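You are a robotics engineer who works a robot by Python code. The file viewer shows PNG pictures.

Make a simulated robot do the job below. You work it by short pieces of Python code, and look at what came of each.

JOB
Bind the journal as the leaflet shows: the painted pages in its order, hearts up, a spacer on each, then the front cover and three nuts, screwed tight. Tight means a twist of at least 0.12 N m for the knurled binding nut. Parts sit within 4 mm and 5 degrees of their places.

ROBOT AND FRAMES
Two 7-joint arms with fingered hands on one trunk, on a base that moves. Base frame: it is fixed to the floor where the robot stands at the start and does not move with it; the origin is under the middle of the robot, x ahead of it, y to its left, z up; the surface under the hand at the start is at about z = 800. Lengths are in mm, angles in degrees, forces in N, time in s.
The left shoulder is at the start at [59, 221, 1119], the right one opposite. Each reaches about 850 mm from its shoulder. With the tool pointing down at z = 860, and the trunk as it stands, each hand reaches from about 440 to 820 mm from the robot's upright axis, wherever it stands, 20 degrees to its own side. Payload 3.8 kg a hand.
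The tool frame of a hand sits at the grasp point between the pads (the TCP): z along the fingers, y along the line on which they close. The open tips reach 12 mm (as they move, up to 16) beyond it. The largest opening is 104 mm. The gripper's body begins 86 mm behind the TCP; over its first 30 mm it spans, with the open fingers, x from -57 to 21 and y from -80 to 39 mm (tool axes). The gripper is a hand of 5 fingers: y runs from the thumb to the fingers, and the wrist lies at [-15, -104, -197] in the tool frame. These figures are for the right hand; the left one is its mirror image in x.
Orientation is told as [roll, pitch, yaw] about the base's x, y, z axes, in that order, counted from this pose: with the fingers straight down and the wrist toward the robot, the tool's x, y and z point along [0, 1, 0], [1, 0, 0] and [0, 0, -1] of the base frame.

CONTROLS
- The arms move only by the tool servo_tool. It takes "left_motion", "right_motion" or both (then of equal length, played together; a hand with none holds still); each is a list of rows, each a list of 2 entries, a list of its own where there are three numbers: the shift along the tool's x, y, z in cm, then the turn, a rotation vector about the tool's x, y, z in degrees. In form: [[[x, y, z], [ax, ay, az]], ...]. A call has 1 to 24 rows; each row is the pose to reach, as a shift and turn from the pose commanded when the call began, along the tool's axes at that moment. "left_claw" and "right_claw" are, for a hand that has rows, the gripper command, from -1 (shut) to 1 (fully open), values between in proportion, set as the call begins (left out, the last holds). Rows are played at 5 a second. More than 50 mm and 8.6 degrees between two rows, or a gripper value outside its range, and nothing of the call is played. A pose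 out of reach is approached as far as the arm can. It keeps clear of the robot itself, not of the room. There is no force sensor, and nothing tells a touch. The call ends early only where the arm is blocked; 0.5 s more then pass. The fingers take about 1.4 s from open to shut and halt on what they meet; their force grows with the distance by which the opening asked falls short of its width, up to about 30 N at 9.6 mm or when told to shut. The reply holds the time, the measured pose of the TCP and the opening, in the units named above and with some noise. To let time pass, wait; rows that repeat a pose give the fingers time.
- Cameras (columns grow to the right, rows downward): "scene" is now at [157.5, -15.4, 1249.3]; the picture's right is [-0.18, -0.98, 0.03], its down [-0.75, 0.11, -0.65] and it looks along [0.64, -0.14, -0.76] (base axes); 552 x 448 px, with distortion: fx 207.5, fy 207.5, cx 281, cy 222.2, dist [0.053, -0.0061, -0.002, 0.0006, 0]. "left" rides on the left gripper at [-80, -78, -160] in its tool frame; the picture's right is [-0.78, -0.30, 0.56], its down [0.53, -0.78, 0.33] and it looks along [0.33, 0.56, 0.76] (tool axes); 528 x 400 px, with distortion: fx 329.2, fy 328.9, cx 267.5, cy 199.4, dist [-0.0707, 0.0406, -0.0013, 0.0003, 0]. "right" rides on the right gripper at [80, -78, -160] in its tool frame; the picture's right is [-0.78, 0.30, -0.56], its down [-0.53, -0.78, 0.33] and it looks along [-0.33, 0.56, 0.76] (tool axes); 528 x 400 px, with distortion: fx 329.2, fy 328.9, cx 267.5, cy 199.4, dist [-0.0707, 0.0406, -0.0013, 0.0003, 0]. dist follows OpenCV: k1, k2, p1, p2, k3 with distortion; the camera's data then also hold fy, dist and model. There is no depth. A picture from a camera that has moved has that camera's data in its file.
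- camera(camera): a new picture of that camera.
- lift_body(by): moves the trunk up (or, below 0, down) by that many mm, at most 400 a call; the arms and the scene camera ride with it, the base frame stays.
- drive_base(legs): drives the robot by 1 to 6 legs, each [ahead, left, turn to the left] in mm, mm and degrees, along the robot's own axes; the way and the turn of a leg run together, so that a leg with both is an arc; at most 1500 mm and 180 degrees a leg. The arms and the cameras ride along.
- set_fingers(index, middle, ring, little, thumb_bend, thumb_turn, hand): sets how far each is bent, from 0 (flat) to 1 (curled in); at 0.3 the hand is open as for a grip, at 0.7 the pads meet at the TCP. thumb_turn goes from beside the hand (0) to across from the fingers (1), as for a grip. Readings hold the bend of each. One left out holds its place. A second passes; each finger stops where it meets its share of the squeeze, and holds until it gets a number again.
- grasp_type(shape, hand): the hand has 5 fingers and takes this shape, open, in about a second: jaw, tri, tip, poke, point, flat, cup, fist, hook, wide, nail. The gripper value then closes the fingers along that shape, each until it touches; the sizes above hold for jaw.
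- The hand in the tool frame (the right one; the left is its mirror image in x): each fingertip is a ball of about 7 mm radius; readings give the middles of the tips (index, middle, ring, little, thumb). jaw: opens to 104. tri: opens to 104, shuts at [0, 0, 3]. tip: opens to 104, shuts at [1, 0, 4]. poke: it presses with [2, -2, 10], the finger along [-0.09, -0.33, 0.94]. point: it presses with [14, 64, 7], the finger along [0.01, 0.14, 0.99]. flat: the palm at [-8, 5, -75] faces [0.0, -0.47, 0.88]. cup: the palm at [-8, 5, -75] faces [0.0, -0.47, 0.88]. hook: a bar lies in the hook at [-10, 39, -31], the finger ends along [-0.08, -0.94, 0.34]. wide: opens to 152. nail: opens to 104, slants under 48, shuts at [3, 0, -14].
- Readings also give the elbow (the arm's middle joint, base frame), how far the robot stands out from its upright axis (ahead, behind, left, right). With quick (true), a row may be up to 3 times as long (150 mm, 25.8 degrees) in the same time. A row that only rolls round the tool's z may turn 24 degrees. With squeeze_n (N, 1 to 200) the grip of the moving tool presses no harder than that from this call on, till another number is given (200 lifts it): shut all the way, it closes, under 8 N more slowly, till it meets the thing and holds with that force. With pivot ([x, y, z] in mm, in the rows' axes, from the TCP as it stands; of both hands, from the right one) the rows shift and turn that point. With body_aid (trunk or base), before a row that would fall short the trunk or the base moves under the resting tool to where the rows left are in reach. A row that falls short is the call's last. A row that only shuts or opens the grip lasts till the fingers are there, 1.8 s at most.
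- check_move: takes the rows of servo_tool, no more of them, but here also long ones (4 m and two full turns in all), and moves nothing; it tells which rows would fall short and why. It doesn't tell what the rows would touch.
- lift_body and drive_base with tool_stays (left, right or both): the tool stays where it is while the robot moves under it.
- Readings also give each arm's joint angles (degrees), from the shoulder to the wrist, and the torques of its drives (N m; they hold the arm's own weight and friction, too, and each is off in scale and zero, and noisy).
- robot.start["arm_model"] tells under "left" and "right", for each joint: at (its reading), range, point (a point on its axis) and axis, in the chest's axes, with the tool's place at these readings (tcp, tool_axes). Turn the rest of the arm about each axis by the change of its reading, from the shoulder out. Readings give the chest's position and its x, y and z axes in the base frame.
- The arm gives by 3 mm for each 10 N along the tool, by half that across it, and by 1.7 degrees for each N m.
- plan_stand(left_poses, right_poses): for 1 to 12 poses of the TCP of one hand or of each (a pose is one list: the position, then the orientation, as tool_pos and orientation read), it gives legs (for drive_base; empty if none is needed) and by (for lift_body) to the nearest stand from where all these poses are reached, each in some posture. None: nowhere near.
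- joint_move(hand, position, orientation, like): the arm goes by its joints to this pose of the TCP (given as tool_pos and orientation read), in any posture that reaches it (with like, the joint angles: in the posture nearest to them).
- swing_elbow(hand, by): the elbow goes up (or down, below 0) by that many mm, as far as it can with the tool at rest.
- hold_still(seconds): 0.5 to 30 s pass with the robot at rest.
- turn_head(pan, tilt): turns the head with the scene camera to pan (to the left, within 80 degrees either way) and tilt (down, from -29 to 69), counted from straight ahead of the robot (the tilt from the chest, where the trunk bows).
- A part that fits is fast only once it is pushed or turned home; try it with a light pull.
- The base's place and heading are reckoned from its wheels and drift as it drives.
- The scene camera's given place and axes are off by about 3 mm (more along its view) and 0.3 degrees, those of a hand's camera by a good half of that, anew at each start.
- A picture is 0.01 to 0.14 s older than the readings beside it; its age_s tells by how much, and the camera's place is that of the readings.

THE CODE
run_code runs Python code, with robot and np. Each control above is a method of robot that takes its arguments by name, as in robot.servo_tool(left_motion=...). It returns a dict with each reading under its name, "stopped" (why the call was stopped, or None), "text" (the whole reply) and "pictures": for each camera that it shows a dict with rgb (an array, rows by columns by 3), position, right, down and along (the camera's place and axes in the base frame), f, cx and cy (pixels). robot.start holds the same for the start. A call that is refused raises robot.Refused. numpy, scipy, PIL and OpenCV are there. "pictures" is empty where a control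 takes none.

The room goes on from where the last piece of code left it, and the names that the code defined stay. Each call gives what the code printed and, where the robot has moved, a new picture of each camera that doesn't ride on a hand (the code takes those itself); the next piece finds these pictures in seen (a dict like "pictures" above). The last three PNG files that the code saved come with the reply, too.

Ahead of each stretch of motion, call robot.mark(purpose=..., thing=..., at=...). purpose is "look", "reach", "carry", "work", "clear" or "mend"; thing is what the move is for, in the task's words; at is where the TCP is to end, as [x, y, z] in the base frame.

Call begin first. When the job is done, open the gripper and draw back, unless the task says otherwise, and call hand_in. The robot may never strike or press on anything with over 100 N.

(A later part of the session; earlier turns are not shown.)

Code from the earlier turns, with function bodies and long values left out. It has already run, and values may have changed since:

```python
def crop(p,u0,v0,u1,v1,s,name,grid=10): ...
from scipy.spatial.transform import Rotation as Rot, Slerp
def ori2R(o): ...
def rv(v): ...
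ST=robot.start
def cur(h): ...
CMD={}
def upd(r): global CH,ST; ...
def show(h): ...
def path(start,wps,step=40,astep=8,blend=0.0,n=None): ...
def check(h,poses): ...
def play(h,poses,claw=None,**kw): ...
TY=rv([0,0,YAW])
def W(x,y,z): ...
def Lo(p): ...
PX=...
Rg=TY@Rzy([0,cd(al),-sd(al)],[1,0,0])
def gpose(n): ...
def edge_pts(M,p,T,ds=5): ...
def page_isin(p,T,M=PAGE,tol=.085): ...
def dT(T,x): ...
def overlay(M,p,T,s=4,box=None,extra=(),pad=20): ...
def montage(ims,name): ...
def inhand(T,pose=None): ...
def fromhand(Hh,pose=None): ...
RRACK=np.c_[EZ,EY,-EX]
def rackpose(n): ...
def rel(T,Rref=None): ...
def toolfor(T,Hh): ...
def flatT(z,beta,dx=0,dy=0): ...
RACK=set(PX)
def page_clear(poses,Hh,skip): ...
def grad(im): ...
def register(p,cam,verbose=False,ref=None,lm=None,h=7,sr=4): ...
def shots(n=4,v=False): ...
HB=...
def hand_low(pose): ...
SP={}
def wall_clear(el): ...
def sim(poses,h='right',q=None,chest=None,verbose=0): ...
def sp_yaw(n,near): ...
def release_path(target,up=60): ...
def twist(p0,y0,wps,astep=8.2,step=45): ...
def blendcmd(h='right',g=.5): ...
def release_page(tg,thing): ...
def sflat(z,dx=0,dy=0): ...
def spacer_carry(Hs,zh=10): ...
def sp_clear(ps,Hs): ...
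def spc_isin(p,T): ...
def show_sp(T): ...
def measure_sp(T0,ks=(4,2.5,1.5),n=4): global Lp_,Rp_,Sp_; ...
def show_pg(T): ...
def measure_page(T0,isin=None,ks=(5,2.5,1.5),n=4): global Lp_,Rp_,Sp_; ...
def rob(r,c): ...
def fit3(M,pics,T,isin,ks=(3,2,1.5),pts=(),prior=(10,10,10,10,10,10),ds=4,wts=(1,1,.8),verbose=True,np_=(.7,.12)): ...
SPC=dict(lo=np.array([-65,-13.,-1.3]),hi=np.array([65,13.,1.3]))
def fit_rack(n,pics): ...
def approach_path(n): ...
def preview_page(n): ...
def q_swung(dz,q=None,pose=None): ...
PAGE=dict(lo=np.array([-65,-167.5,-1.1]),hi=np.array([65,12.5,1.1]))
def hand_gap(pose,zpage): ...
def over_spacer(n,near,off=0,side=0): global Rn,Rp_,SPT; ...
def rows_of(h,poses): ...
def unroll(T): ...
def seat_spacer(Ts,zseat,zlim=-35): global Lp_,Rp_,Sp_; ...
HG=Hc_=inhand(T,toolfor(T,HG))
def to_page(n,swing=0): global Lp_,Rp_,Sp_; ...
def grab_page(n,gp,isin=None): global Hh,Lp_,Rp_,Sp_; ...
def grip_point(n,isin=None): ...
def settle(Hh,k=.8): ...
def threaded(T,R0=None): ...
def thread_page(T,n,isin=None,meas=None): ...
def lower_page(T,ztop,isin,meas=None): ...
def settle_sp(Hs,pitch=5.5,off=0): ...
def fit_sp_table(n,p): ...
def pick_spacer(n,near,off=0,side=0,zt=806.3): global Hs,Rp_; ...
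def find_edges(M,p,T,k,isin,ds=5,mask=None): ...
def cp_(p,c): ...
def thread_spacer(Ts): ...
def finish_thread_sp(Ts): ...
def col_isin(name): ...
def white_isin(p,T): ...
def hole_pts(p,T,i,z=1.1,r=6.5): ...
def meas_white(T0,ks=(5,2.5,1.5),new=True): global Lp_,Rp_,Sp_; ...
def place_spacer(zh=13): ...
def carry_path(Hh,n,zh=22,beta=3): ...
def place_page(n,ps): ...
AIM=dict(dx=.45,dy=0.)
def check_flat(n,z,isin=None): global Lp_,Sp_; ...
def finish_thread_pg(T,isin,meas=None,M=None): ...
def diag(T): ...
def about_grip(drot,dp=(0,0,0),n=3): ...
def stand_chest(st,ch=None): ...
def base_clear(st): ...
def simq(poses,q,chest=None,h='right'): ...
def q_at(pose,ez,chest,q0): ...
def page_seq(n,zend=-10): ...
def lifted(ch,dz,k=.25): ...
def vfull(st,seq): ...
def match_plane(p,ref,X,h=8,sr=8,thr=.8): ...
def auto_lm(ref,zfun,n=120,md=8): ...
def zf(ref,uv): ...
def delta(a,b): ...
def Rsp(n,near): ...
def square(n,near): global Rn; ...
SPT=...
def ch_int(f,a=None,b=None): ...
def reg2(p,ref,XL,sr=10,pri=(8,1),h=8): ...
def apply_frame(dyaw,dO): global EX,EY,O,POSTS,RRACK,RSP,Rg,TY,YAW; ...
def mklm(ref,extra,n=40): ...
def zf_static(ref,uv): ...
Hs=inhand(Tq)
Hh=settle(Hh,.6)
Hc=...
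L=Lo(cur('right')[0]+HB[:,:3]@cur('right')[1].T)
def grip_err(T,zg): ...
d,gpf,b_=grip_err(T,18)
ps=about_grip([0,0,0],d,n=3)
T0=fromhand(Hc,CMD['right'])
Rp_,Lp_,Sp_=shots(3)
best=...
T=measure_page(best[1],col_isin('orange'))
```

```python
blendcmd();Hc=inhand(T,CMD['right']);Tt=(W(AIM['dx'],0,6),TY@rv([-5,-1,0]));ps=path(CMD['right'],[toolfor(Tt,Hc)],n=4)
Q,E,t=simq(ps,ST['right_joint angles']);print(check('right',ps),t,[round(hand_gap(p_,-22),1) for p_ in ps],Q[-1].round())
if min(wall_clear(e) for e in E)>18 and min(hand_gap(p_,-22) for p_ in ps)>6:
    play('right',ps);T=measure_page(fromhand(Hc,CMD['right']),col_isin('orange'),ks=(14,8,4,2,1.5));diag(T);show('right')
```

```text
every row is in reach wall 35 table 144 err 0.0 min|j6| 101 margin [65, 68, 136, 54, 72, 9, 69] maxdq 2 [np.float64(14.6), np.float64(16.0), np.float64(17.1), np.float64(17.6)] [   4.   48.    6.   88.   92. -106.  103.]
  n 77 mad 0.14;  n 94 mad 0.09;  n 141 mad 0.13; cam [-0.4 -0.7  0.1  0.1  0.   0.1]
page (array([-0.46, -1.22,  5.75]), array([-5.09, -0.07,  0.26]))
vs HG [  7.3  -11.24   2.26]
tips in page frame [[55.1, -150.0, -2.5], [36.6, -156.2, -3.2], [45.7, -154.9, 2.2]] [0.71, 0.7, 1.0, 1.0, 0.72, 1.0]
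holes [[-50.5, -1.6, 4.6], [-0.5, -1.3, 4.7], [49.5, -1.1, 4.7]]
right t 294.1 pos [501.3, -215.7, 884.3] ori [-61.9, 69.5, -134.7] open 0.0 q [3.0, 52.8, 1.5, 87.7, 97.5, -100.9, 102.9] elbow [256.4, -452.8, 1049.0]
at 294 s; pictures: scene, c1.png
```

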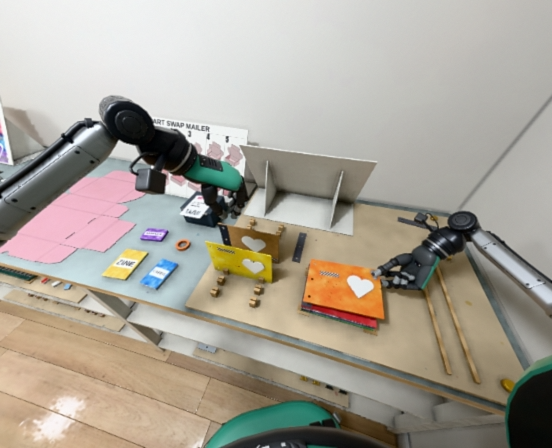

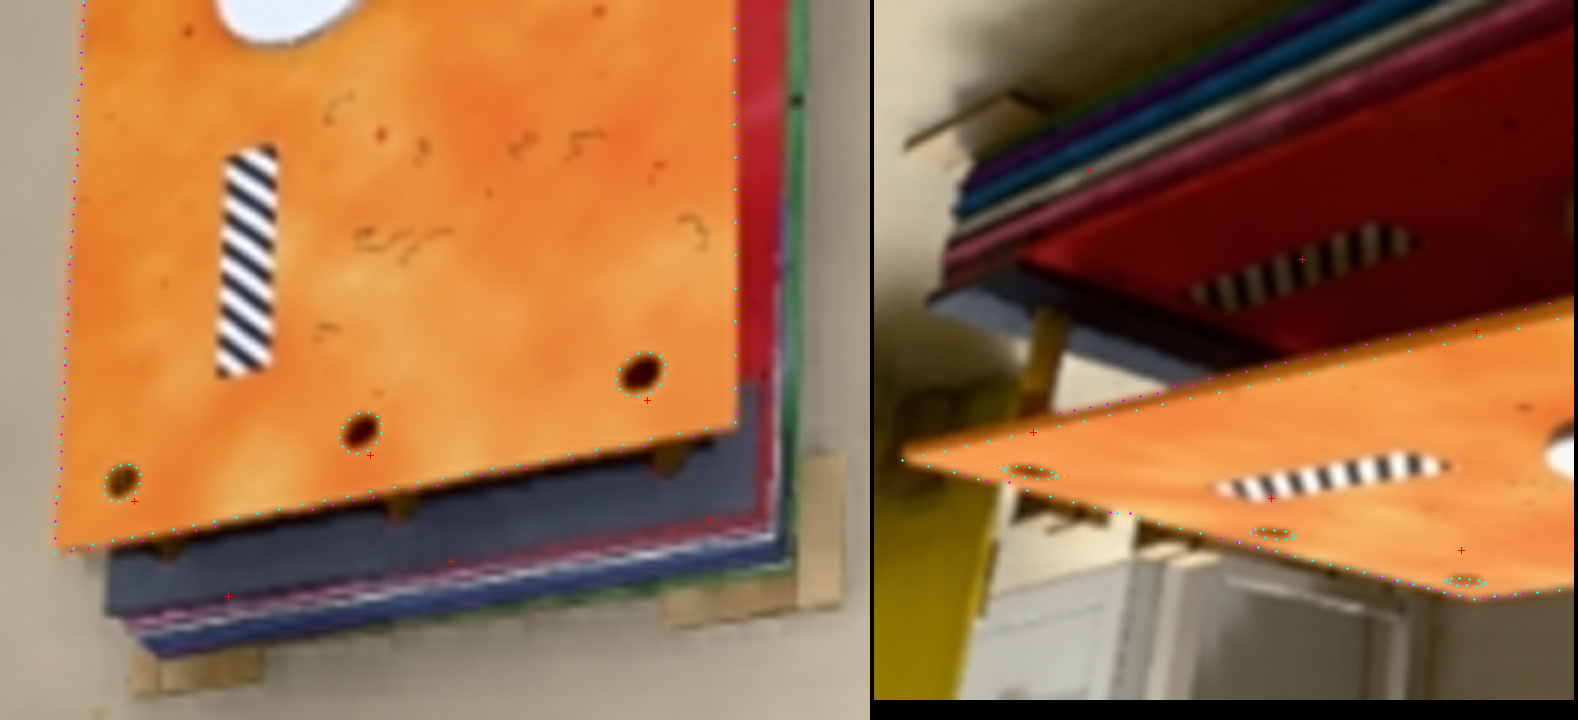

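```python
Hc=inhand(T,CMD['right']);ps=[toolfor(flatT(z,b_,**AIM),Hc) for z,b_ in ((5,5),(3,5.3),(0,6),(-6,7.5))]
Q,E,t=simq(ps,ST['right_joint angles']);print(check('right',ps),t,[round(hand_gap(p_,-22),1) for p_ in ps],E.round())
robot.mark(purpose='carry',thing='the orange page',at=ps[-1][0].tolist())
play('right',ps);T=measure_page(fromhand(Hc,CMD['right']),col_isin('orange'),ks=(14,8,4,2,1.5));diag(T);show('right');print(threaded(T))
```

```text
every row is in reach wall 22 table 164 err 0.0 min|j6| 100 margin [69, 76, 145, 55, 67, 14, 67] maxdq 1 [np.float64(16.5), np.float64(15.4), np.float64(14.4), np.float64(12.7)] [[ 256. -453. 1043.]
 [ 256. -453. 1043.]
 [ 257. -453. 1044.]
 [ 258. -453. 1045.]]
  n 70 mad 0.15;  n 101 mad 0.08;  n 141 mad 0.08; cam [ 0.5 -0.5 -0.1 -0.   0.1  0. ]
page (array([ 1.15,  0.59, -6.34]), array([-7.8 , -0.14, -0.48]))
vs HG [  7.14 -11.31   1.4 ]
tips in page frame [[52.1, -150.5, -2.5], [36.3, -155.6, -3.0], [44.6, -154.9, 3.3]] [0.71, 0.7, 1.0, 1.0, 0.72, 1.0]
holes [[-48.8, 0.8, -7.6], [1.2, 0.4, -7.4], [51.2, 0.0, -7.3]]
right t 295.3 pos [500.9, -212.9, 879.7] ori [-58.0, 67.5, -131.0] open 0.0 q [4.1, 53.1, -0.1, 88.2, 95.8, -100.8, 104.7] elbow [260.2, -453.5, 1045.8]
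True
at 295 s; pictures: scene, c1.png
```

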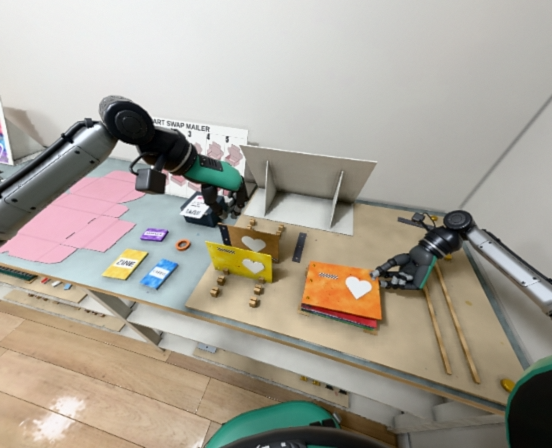

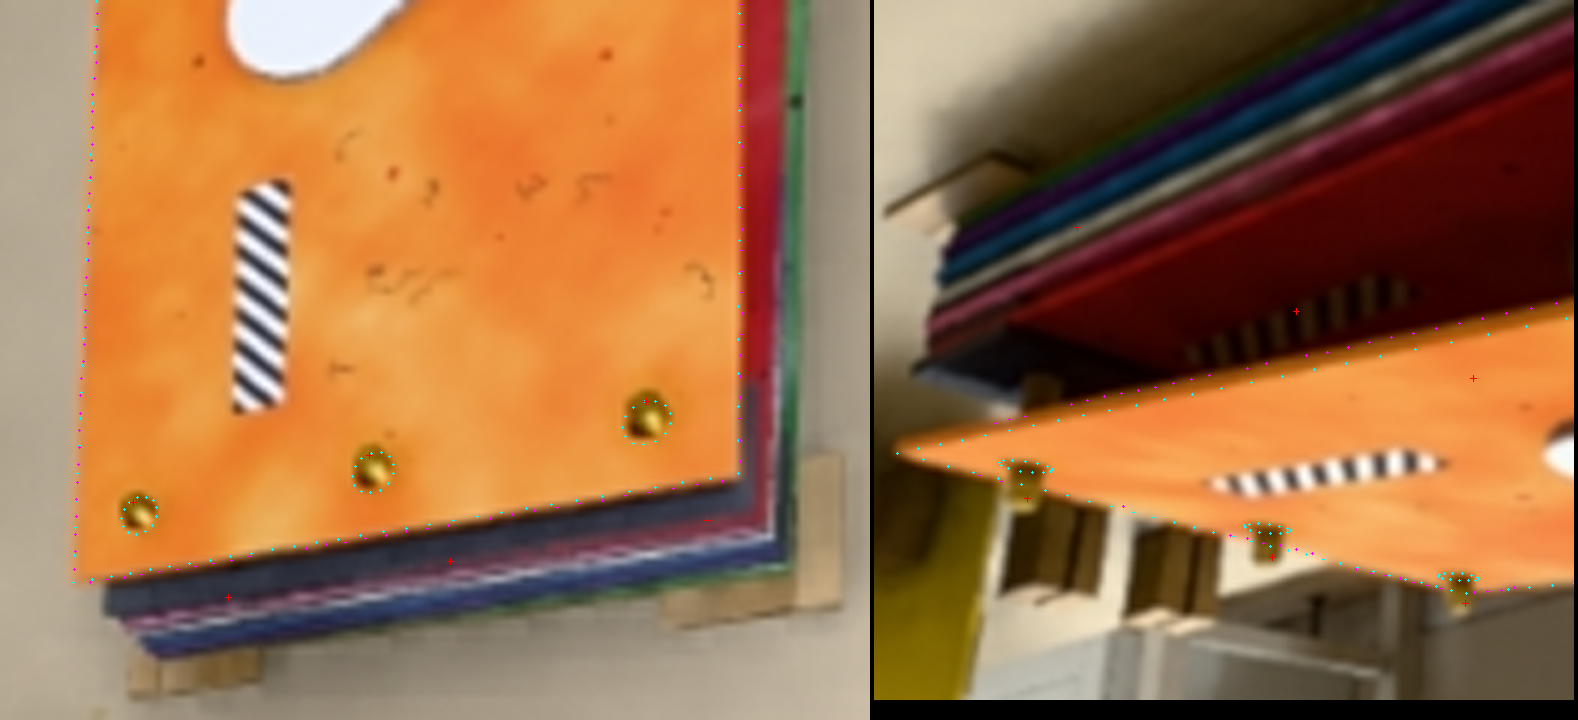

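```python
Hc=inhand(T,CMD['right']);ps=[toolfor(flatT(z,b_,**AIM),Hc) for z,b_ in ((-10.5,8.9),(-14.5,10.2))];print([round(hand_gap(p_,-22),1) for p_ in ps])
sv=CMD['right'];CMD['right']=ps[-1];tg=(np.r_[SP['B'][0][:2],868],ori2R([0,0,sp_yaw('B',90)]));p2=release_path(tg);CMD['right']=sv
for dz in (0,-30,-50,-70):
    Q,E,t=simq(ps+p2,q_swung(dz));print(dz,t,[round(wall_clear(e)) for e in E],Q[-1].round())
print([Lo(p_[0]).round().tolist() for p_ in p2],Lo(SP['B'][0]))
```

```text
[np.float64(11.6), np.float64(11.3)]
0 wall 19 table 150 err 0.0 min|j6| 72 margin [71, 56, 114, 55, 69, 10, 66] maxdq 7 [24, 24, 22, 21, 20, 19, 27, 35, 44, 53, 62, 71, 80, 88, 96, 103, 109, 115, 121, 127, 132, 137, 141, 145, 150, 154, 158, 162, 166] [ 42.  33. -33.  80.  70. -72. -46.]
-30 wall 37 table 138 err 0.0 min|j6| 75 margin [71, 52, 119, 55, 76, 5, 66] maxdq 7 [48, 48, 45, 42, 40, 38, 44, 51, 59, 67, 76, 86, 96, 105, 113, 120, 127, 133, 138, 142, 147, 151, 155, 159, 162, 166, 170, 173, 177] [ 39.  29. -28.  80.  66. -76. -47.]
-50 wall 55 table 104 err 0.0 min|j6| 99 margin [73, 13, 121, 55, 83, 0, 66] maxdq 12 [71, 70, 66, 62, 59, 55, 62, 69, 76, 85, 96, 109, 124, 139, 155, 173, 192, 213, 237, 265, 299, 327, 334, 336, 336, 337, 336, 335, 334] [ 36.  -9.  18.  80.  19. -99. -73.]
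-70 wall 56 table 104 err 0.0 min|j6| 100 margin [73, 11, 117, 55, 83, 0, 66] maxdq 14 [73, 72, 67, 64, 60, 57, 63, 70, 78, 87, 98, 111, 125, 141, 157, 175, 195, 216, 241, 270, 312, 344, 344, 345, 346, 346, 345, 344, 343] [  37.  -12.   21.   80.   16. -100.  -74.]
[[52.0, -162.0, 15.0], [56.0, -171.0, 15.0], [60.0, -180.0, 15.0], [64.0, -189.0, 15.0], [70.0, -177.0, 22.0], [75.0, -166.0, 29.0], [80.0, -154.0, 36.0], [85.0, -142.0, 43.0], [90.0, -131.0, 46.0], [93.0, -121.0, 44.0], [96.0, -110.0, 42.0], [99.0, -100.0, 39.0], [103.0, -89.0, 37.0], [106.0, -79.0, 34.0], [109.0, -69.0, 32.0], [112.0, -58.0, 29.0], [115.0, -48.0, 27.0], [119.0, -37.0, 25.0], [122.0, -27.0, 22.0], [125.0, -17.0, 20.0], [128.0, -6.0, 17.0], [131.0, 4.0, 15.0], [135.0, 15.0, 12.0], [138.0, 25.0, 10.0], [141.0, 35.0, 7.0], [144.0, 46.0, 5.0], [147.0, 56.0, 2.0]] [147.48  56.24 -52.51]
at 295 s; pictures: none, as the robot has not moved
```

```python
play('right',ps);T=measure_page(fromhand(Hc,CMD['right']),col_isin('orange'),ks=(8,4,2,1.5));diag(T)
if threaded(T):
    release_page(tg,'the orange page');RACK.discard('orange')
    T=check_flat('orange',-18.5)
```

```text
n 62 mad 0.11;  n 104 mad 0.1;  n 142 mad 0.11; cam [-0.5  0.3 -0.1 -0.  -0.1  0. ]
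page (array([  1.09,   0.38, -12.39]), array([-8.93, -1.98,  0.09]))
vs HG [  8.42 -13.13   1.34]
tips in page frame [[53.6, -150.5, -1.9], [37.7, -155.0, -3.2], [45.4, -154.5, 3.9]] [0.71, 0.7, 1.0, 1.0, 0.72, 1.0]
holes [[-48.8, -0.0, -15.2], [1.1, 0.2, -13.5], [51.1, 0.4, -11.8]]
right t 303.5 pos [617.7, -12.1, 866.2] ori [0.2, 0.1, 85.4] open 11.5 q [42.4, 32.8, -33.9, 79.4, 70.9, -72.2, -45.8] elbow [365.6, -317.5, 1036.8]
  n 154 mad 0.12;  n 124 mad 0.1; cam [-0.  0. -0. -0. -0.  0.]
lies (array([  1.01,   0.95, -18.67]), array([-0.39,  0.66,  0.63]))
at 304 s; pictures: scene, c1.png
```

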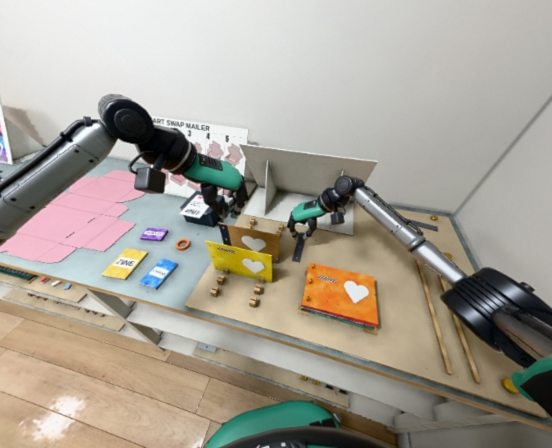

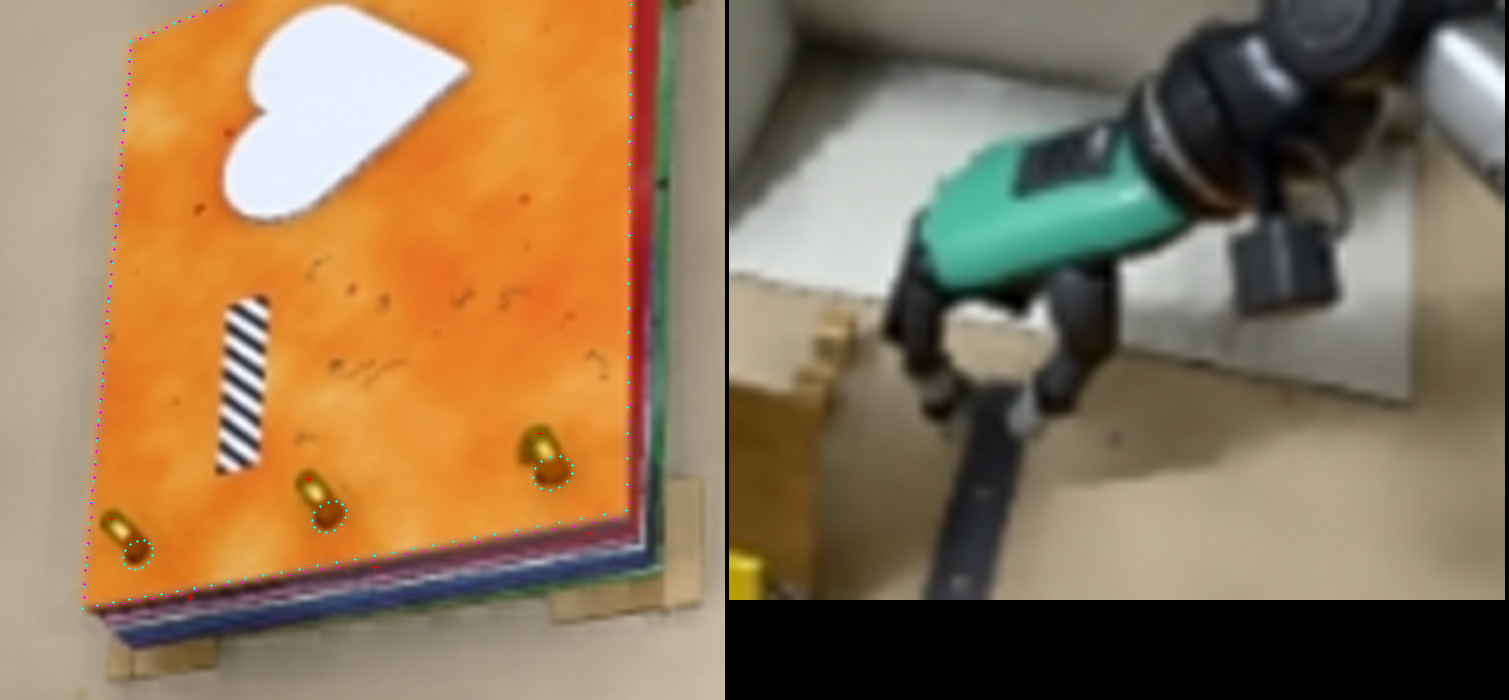

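```python
over_spacer('B',90,off=2)
Tz=fit3(SPC,[Rp_],SPT,spc_isin,ks=(4,2,1.5),prior=(8,8,5,.01,.01,5),ds=3,np_=(.01,.001));print(Tz[0],inhand(Tz)[0])
```

```text
n 62 mad 0.33; cam [-0.  0.  0. -0. -0. -0.]
[617.36 -10.22 813.24]
right t 307.3 pos [618.0, -9.5, 813.8] ori [-0.2, 0.1, 85.1] open 34.8 q [39.7, 30.4, -34.9, 73.9, 69.8, -66.8, -50.7] elbow [356.0, -312.0, 1024.2]
  n 46 mad 0.28; cam [-0.  0.  0. -0. -0. -0.]
in tool [-1.17 -0.2   0.55] [2.2, 23.7, -15.0] [1.8, -24.5, -14.2]
  n 45 mad 0.06; cam [-0.  0.  0. -0. -0. -0.]
[618.83 -10.86 815.44] [-0.95 -1.28 -1.64]
at 307 s; pictures: scene, c2.png
```

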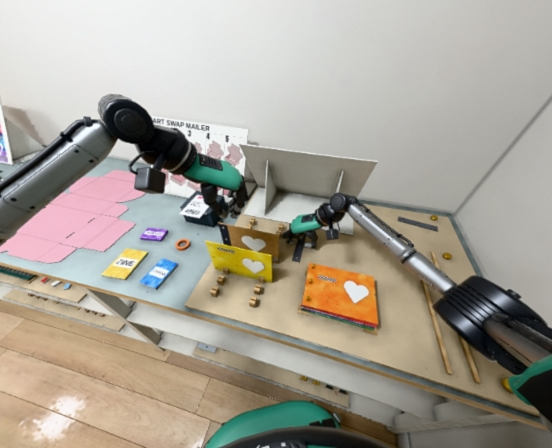

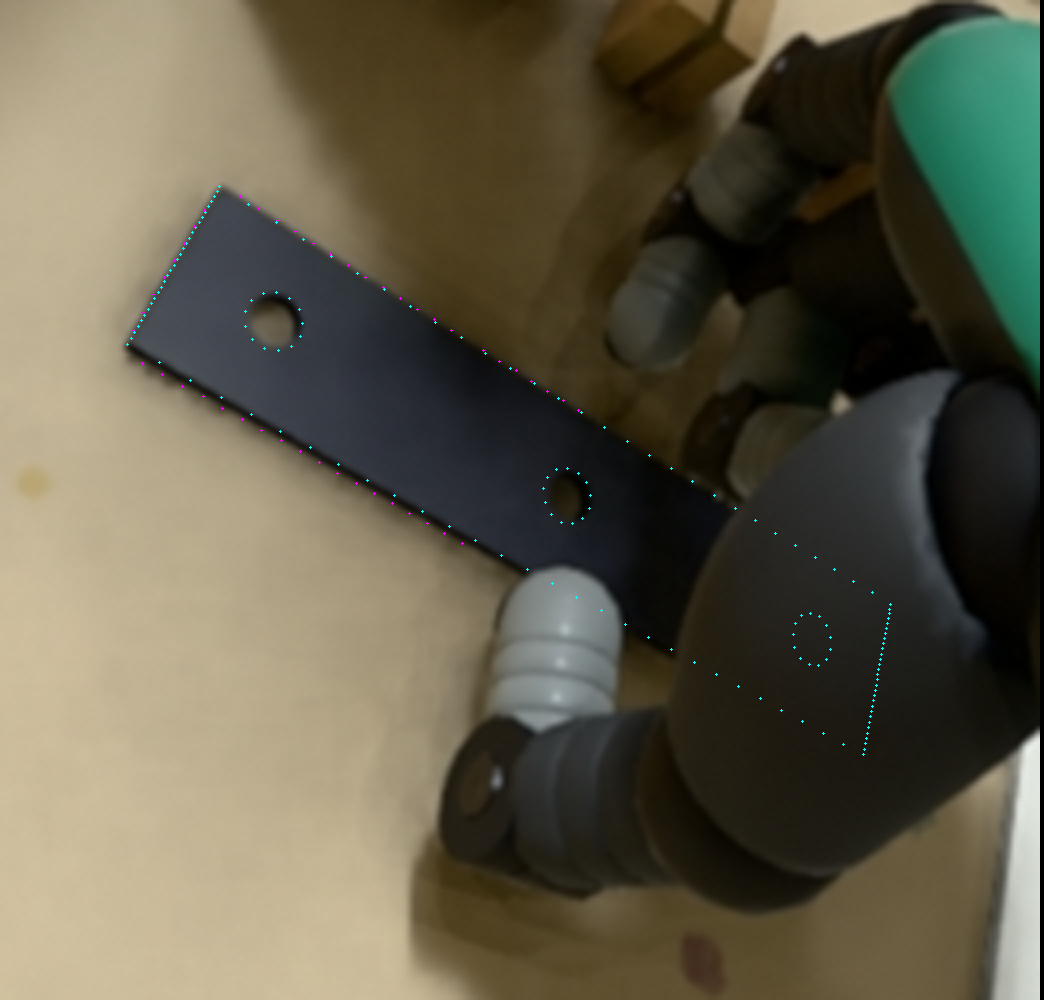

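```python
ok=pick_spacer('B',90,off=2,zt=805.5);print(ok)
if ok:
    ps=spacer_carry(Hs,zh=13);Q,E,t=simq(ps,ST['right_joint angles']);t2=check('right',ps);print(len(ps),sp_clear(ps,Hs),t,Q[-1].round(),E[-1].round(),t2)
    print([Lo(p_[0]).round().tolist() for p_ in ps])
```

```text
zc 806.5
[618.   -8.1 806.9] [10.3, 4.08, 6.14, 4.73, 0.65, 0.31, 0.08]
open 22.4 [618.2  -7.9 807.4] [3.7, 16.9, -15.0] [1.7, -20.4, -15.1]
right t 310.1 pos [617.1, -8.3, 830.3] ori [-0.2, 0.1, 85.1] open 19.6 q [40.3, 31.0, -34.5, 75.9, 69.7, -68.4, -49.0] elbow [361.9, -313.1, 1025.2]
  n 50 mad 0.14; cam [ 0. -0. -0.  0.  0.  0.]
held [-0.81  0.82 -3.34] [ 1.51  4.14 -0.35]
True
5 12.999999999999773 wall 50 table 145 err 0.0 min|j6| 66 margin [82, 58, 114, 27, 90, 42, 128] maxdq 8 [ 16.  51. -25. 117.  74. -67. -31.] [ 286. -428. 1036.] every row is in reach
[[126.0, 51.0, -4.0], [101.0, 40.0, 17.0], [68.0, 27.0, 22.0], [32.0, 13.0, 20.0], [-1.0, -1.0, 10.0]]
at 310 s; pictures: scene, c2.png
```

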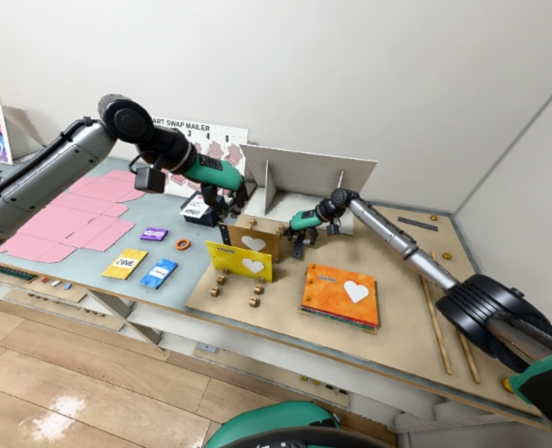

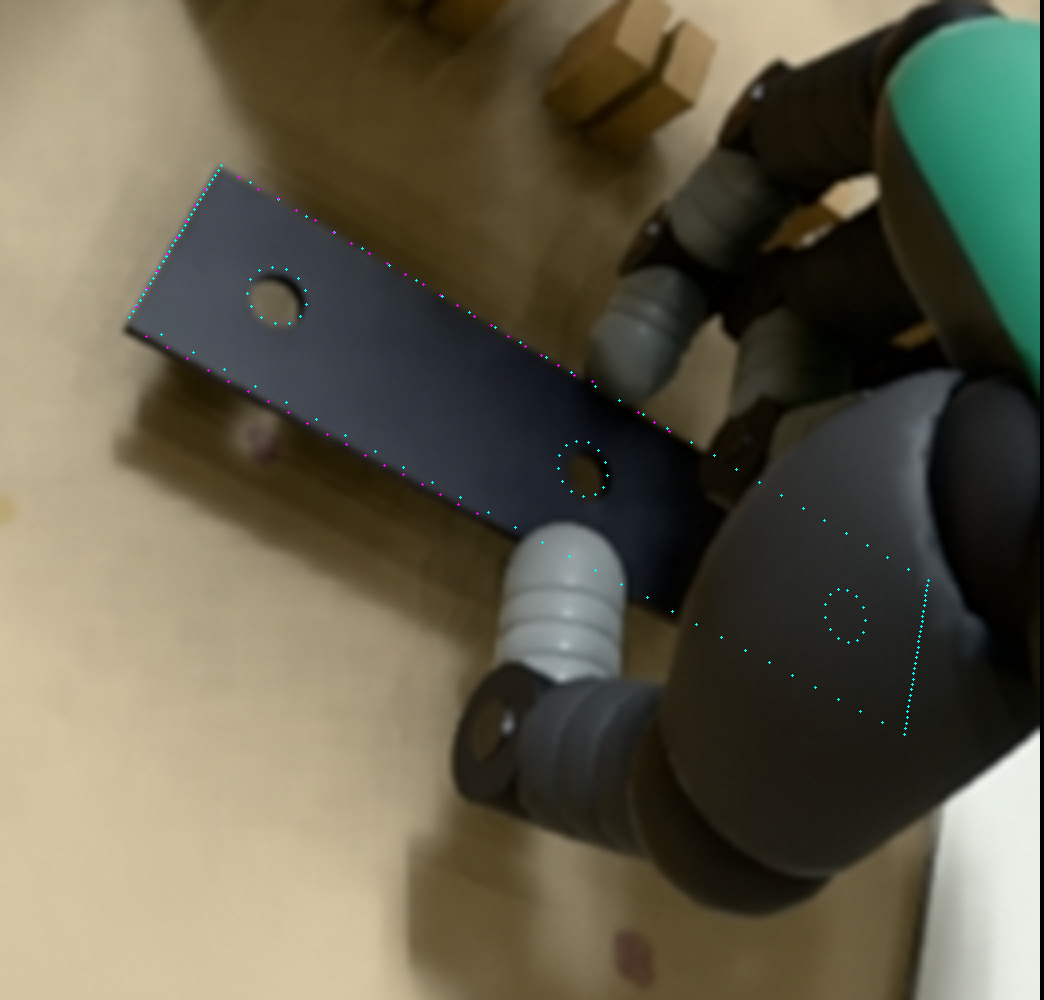

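```python
Ts,ok=place_spacer();print(ok,ST['right_opening'])
```

```text
5 12.999999999999773 every row is in reach
sim: wall 50 err 0.0 min|j6| 67.0 margin [ 82.  58. 114.  27.  90.  42. 128.] end [ 16.  51. -25. 117.  74. -67. -31.] [ 286. -428. 1036.]
right t 311.7 pos [467.1, -57.0, 877.2] ori [4.1, -1.8, 85.5] open 19.5 q [16.0, 52.3, -25.7, 116.8, 75.2, -65.7, -30.6] elbow [287.8, -429.9, 1040.4]
  n 48 mad 0.05;  n 68 mad 0.11;  n 58 mad 0.2; cam [-0.2 -0.  -0.3  0.  -0.  -0. ]
spacer (array([ 0.03, -3.32, 17.61]), array([-0.64,  1.23,  0.69]))
  n 49 mad 0.1;  n 64 mad 0.31;  n 63 mad 0.26; cam [ 0.1  0.4 -0.7 -0.   0.  -0. ]
spacer (array([0.6 , 0.13, 4.51]), array([ 3.86,  0.64, -0.01]))
  n 51 mad 0.08;  n 68 mad 0.28;  n 65 mad 0.3; cam [-0.5 -0.4 -0.6  0.1 -0.   0. ]
spacer (array([ 0.58,  0.09, -3.28]), array([ 4.2 ,  0.2 , -0.11]))
True 19.5
at 314 s; pictures: scene, c1.png
```

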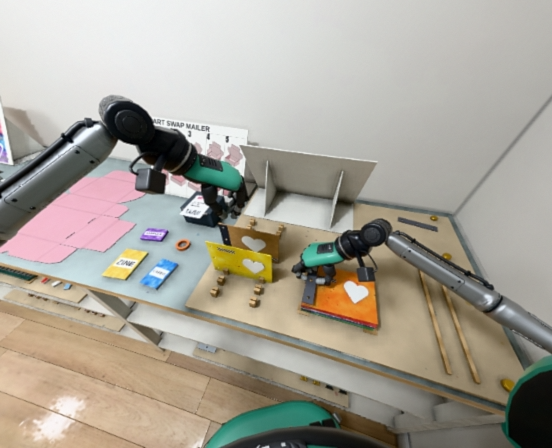

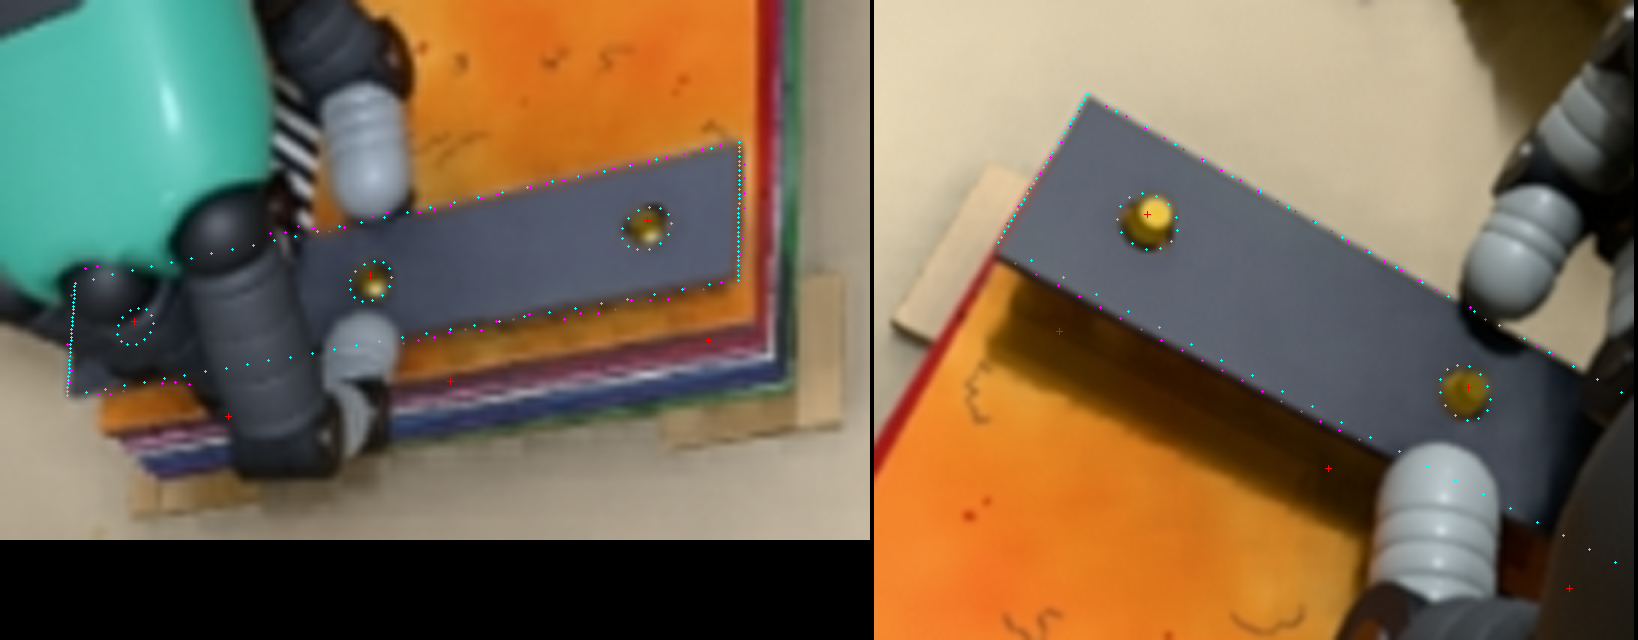

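```python
Ts=seat_spacer(Ts,-15.8)
Ty=fit3(PAGE,[Sp_,Lp_],rackpose('yellow'),col_isin('yellow'),ks=(5,2.5,1.5),prior=(.5,.7,4,.2,4,.2),np_=(.01,.001));c=Lo(Ty[0]+Ty[1]@np.array([45,-153,0.]));print(c,rel(Ty,RRACK),PX['yellow'])
def carry_path(Hh,n,zh=22,beta=5):
    p0,R_=CMD['right'];l=Lo(p0);end=toolfor(flatT(zh,beta),Hh);le=Lo(end[0])
    sl=Slerp([0,1],Rot.from_matrix([R_,end[1]]));dx={'pink':45,'yellow':40}.get(n,0)
    wps=[(W(l[0]+dx*.7,l[1]-90,128),R_),(W(l[0]+dx,l[1]-190,130),R_),(W((l[0]+dx)*.35+le[0]*.65,-128,118),sl(.6).as_matrix()),end]
    return path(CMD['right'],wps,step=45,astep=7.8,blend=.9)
P_SP=CMD['right'];a_,b_,c_=page_seq('yellow',-8)
print(page_clear(b_[:-1],HG,'yellow'))
for dz in (0,-20,-40,-60): 
    Q,E,t=simq(a_+b_+c_,q_swung(dz));print(dz,t,Q[len(a_)-2].round(),E[len(a_)-2].round())
```

```text
cmd/meas [ -0.16   1.96 -19.42] [  1.3    2.55 -20.71]
right t 317.0 pos [467.9, -52.7, 894.0] ori [6.0, -1.7, 85.0] open 36.6 q [18.7, 51.9, -25.3, 116.9, 77.2, -68.7, -28.1] elbow [293.5, -425.9, 1047.9]
  n 53 mad 0.46;  n 78 mad 0.17;  n 74 mad 0.17; cam [-0.4 -0.  -1.2 -0.  -0.1  0. ]
seated (array([  1.14,   0.46, -16.7 ]), array([ 1.88, -0.64,  0.15]))
  n 132 mad 0.17;  n 141 mad 0.11; cam [-0. -0. -0.  0. -0.  0.]
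[ -8.68 122.65  57.11] (array([ -8.66, 275.59,  11.92]), array([-0.03,  0.06,  0.07])) -10.1
[17.1 40.1 39.8]
0 wall -4 table 160 err 0.0 min|j6| 36 margin [34, 25, 115, 4, 64, 19, 78] maxdq 12 [-19.   4. -12. 127.  20. -36.  53.] [  74. -286.  941.]
-20 wall 30 table 136 err 0.0 min|j6| 38 margin [39, 19, 115, 4, 74, 11, 78] maxdq 11 [-20.  -2. -10. 127.  23. -38.  45.] [  60. -262.  943.]
-40 wall 51 table 119 err 0.0 min|j6| 40 margin [42, 13, 115, 4, 81, 5, 78] maxdq 10 [-21.  -8.  -8. 127.  25. -41.  37.] [  46. -235.  947.]
-60 wall 63 table 104 err 0.0 min|j6| 43 margin [42, 8, 112, 4, 84, 3, 79] maxdq 9 [-21. -14.  -5. 127.  28. -43.  29.] [  35. -207.  954.]
at 317 s; pictures: scene, c1.png
```

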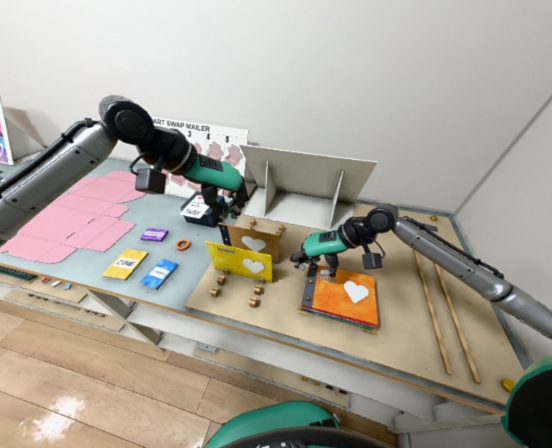

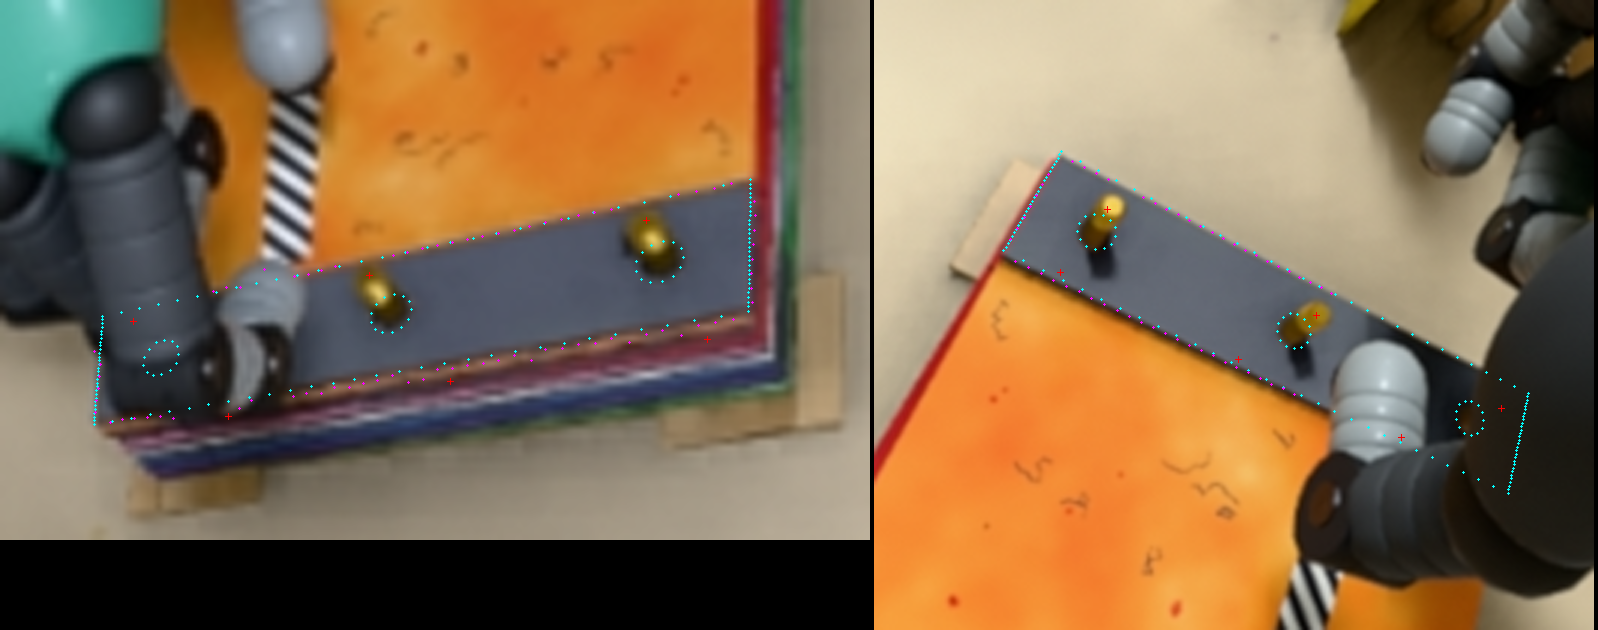

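```python
PX['yellow']=-9.2
print(check('right',a_+b_))
c=to_page('yellow',-35)
Hr=inhand(fit3(PAGE,[Rp_],rackpose('yellow'),col_isin('yellow'),ks=(7,3,1.5),prior=(2,2,3,.5,1,.5),np_=(.01,.001)));gp=Hr[0]+Hr[1]@np.array([45,-153,0.]);print(gp)
montage([overlay(PAGE,Rp_,fromhand(Hr),4,box=(60,180,370,360))],'c2.png')
print(Lo(CMD['right'][0]+Rg@(gp-np.array([0,-.6,3]))),Lo(gpose('yellow')))
```

```text
every row is in reach
sim: wall 61 err 0.0 min|j6| 43.0 margin [ 43.  23. 133.  10.  90.  42. 131.] end [-23.  -0.  -4. 134.  30. -43.  41.] [  47. -277.  948.]
right t 322.0 pos [462.7, 23.1, 942.7] ori [64.7, 0.0, -4.8] open 13.7 q [-23.3, 4.9, -5.2, 134.3, 28.1, -40.4, 47.6] elbow [61.0, -301.3, 947.3]
  n 93 mad 0.14;  n 141 mad 0.1;  n 131 mad 0.14; cam [ 0.2 -0.2 -0.6 -0.2 -0.1 -0. ]
yellow grip point [ -8.88 122.72  57.11] [-0.1  -0.    0.04]
  n 98 mad 0.17; cam [ 0.  0. -0. -0. -0. -0.]
[ 1.97  2.07 51.17]
[ -6.84 123.07  58.68] [ -8.7 120.1  58.3]
at 322 s; pictures: scene, right.png, c2.png
```

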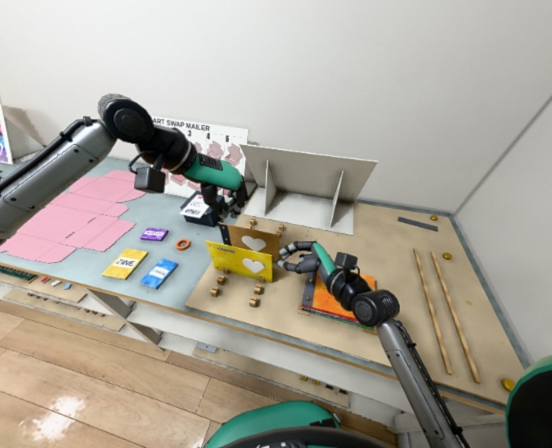

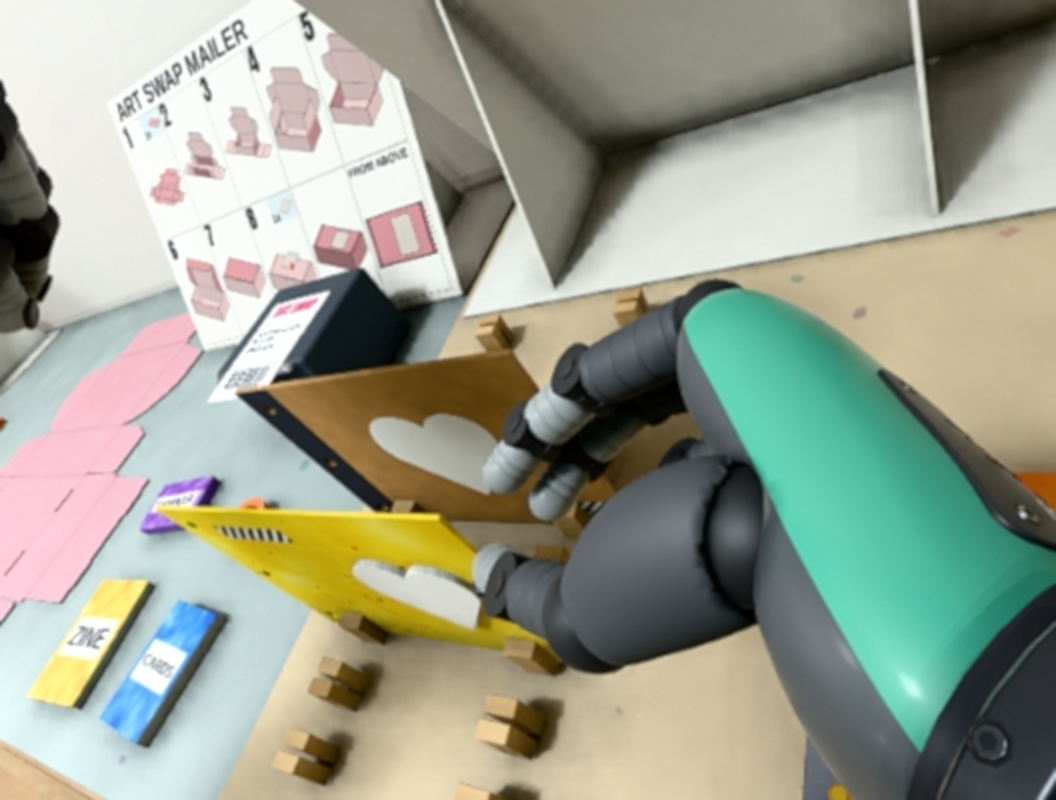

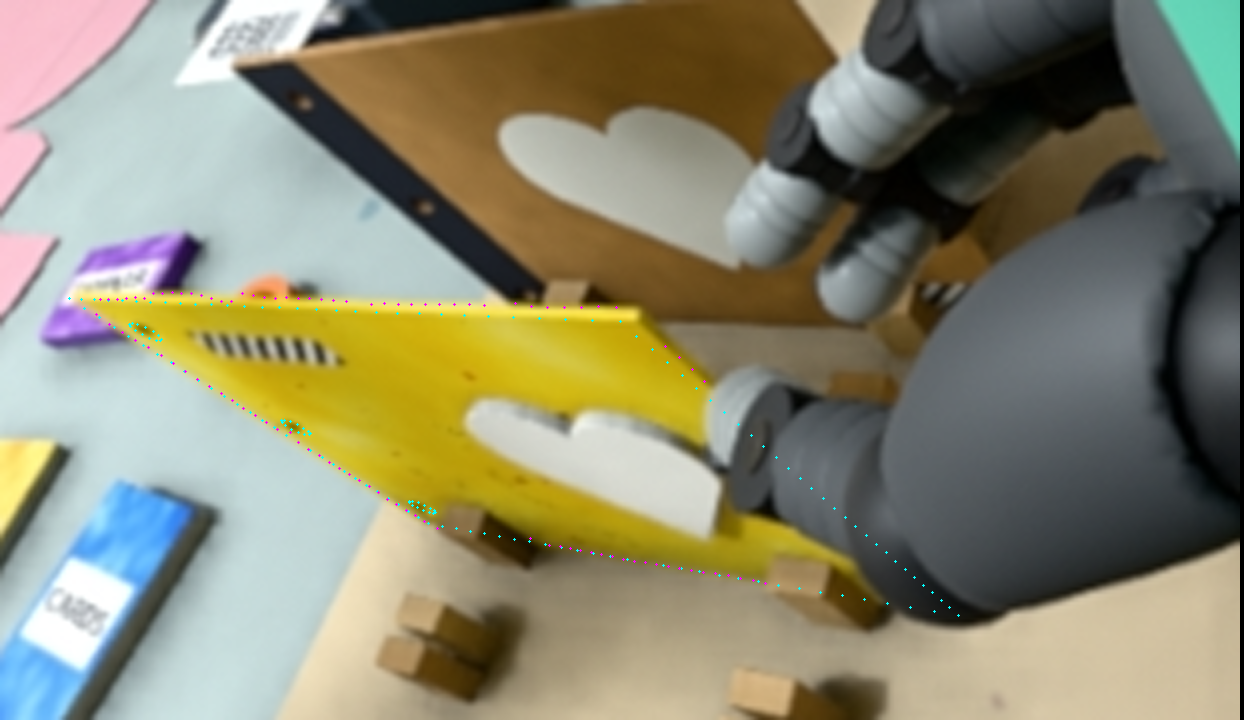

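```python
gp[1]=1.0;gp[2]=50
T=grab_page('yellow',gp);diag(T)
Hh=settle(Hh,.6);ps=carry_path(Hh,'yellow',zh=15);print(len(ps),page_clear(ps,Hh,'yellow'),check('right',ps));Q,E,t=simq(ps,ST['right_joint angles']);print(t,Q[-1].round())
```

```text
g [ -7.91 122.01  59.17] [ -8.7 120.1  58.3]
[ -6.9  123.39  62.19]
[[8.8, 3.3, 4.7], [-7.9, 4.9, 3.7], [-25.8, -7.1, -57.5], [-36.4, -8.1, -63.6], [0.5, -6.6, 2.9]]
right t 325.1 pos [469.6, 67.0, 956.7] ori [65.0, 0.1, -4.9] open 0.0 q [-14.1, 12.8, -15.8, 131.8, 12.5, -40.5, 69.3] elbow [113.9, -315.6, 939.5]
  n 112 mad 0.14; cam [-0. -0. -0.  0. -0.  0.]
in hand vs HG [-9.4   8.79  2.65] [-2.93  2.06  2.81] (array([ -7.35, 272.41,  33.86]), array([0.54, 0.39, 3.49]))
vs HG [-2.93  2.06  2.81]
tips in page frame [[54.8, -147.3, -2.6], [38.6, -154.6, -3.8], [46.6, -151.0, 7.0]] [0.7, 0.71, 1.0, 1.0, 0.7, 1.0]
holes [[-6.6, 269.4, -16.1], [-6.2, 272.4, 33.9], [-5.9, 275.5, 83.8]]
17 [10.9 34.6 50. ] every row is in reach
wall -45 table 163 err 0.0 min|j6| 28 margin [23, 43, 109, 4, 41, 43, 87] maxdq 16 [ -7.  76. -10.  94. 123. -72.  85.]
at 325 s; pictures: scene, c2.png
```

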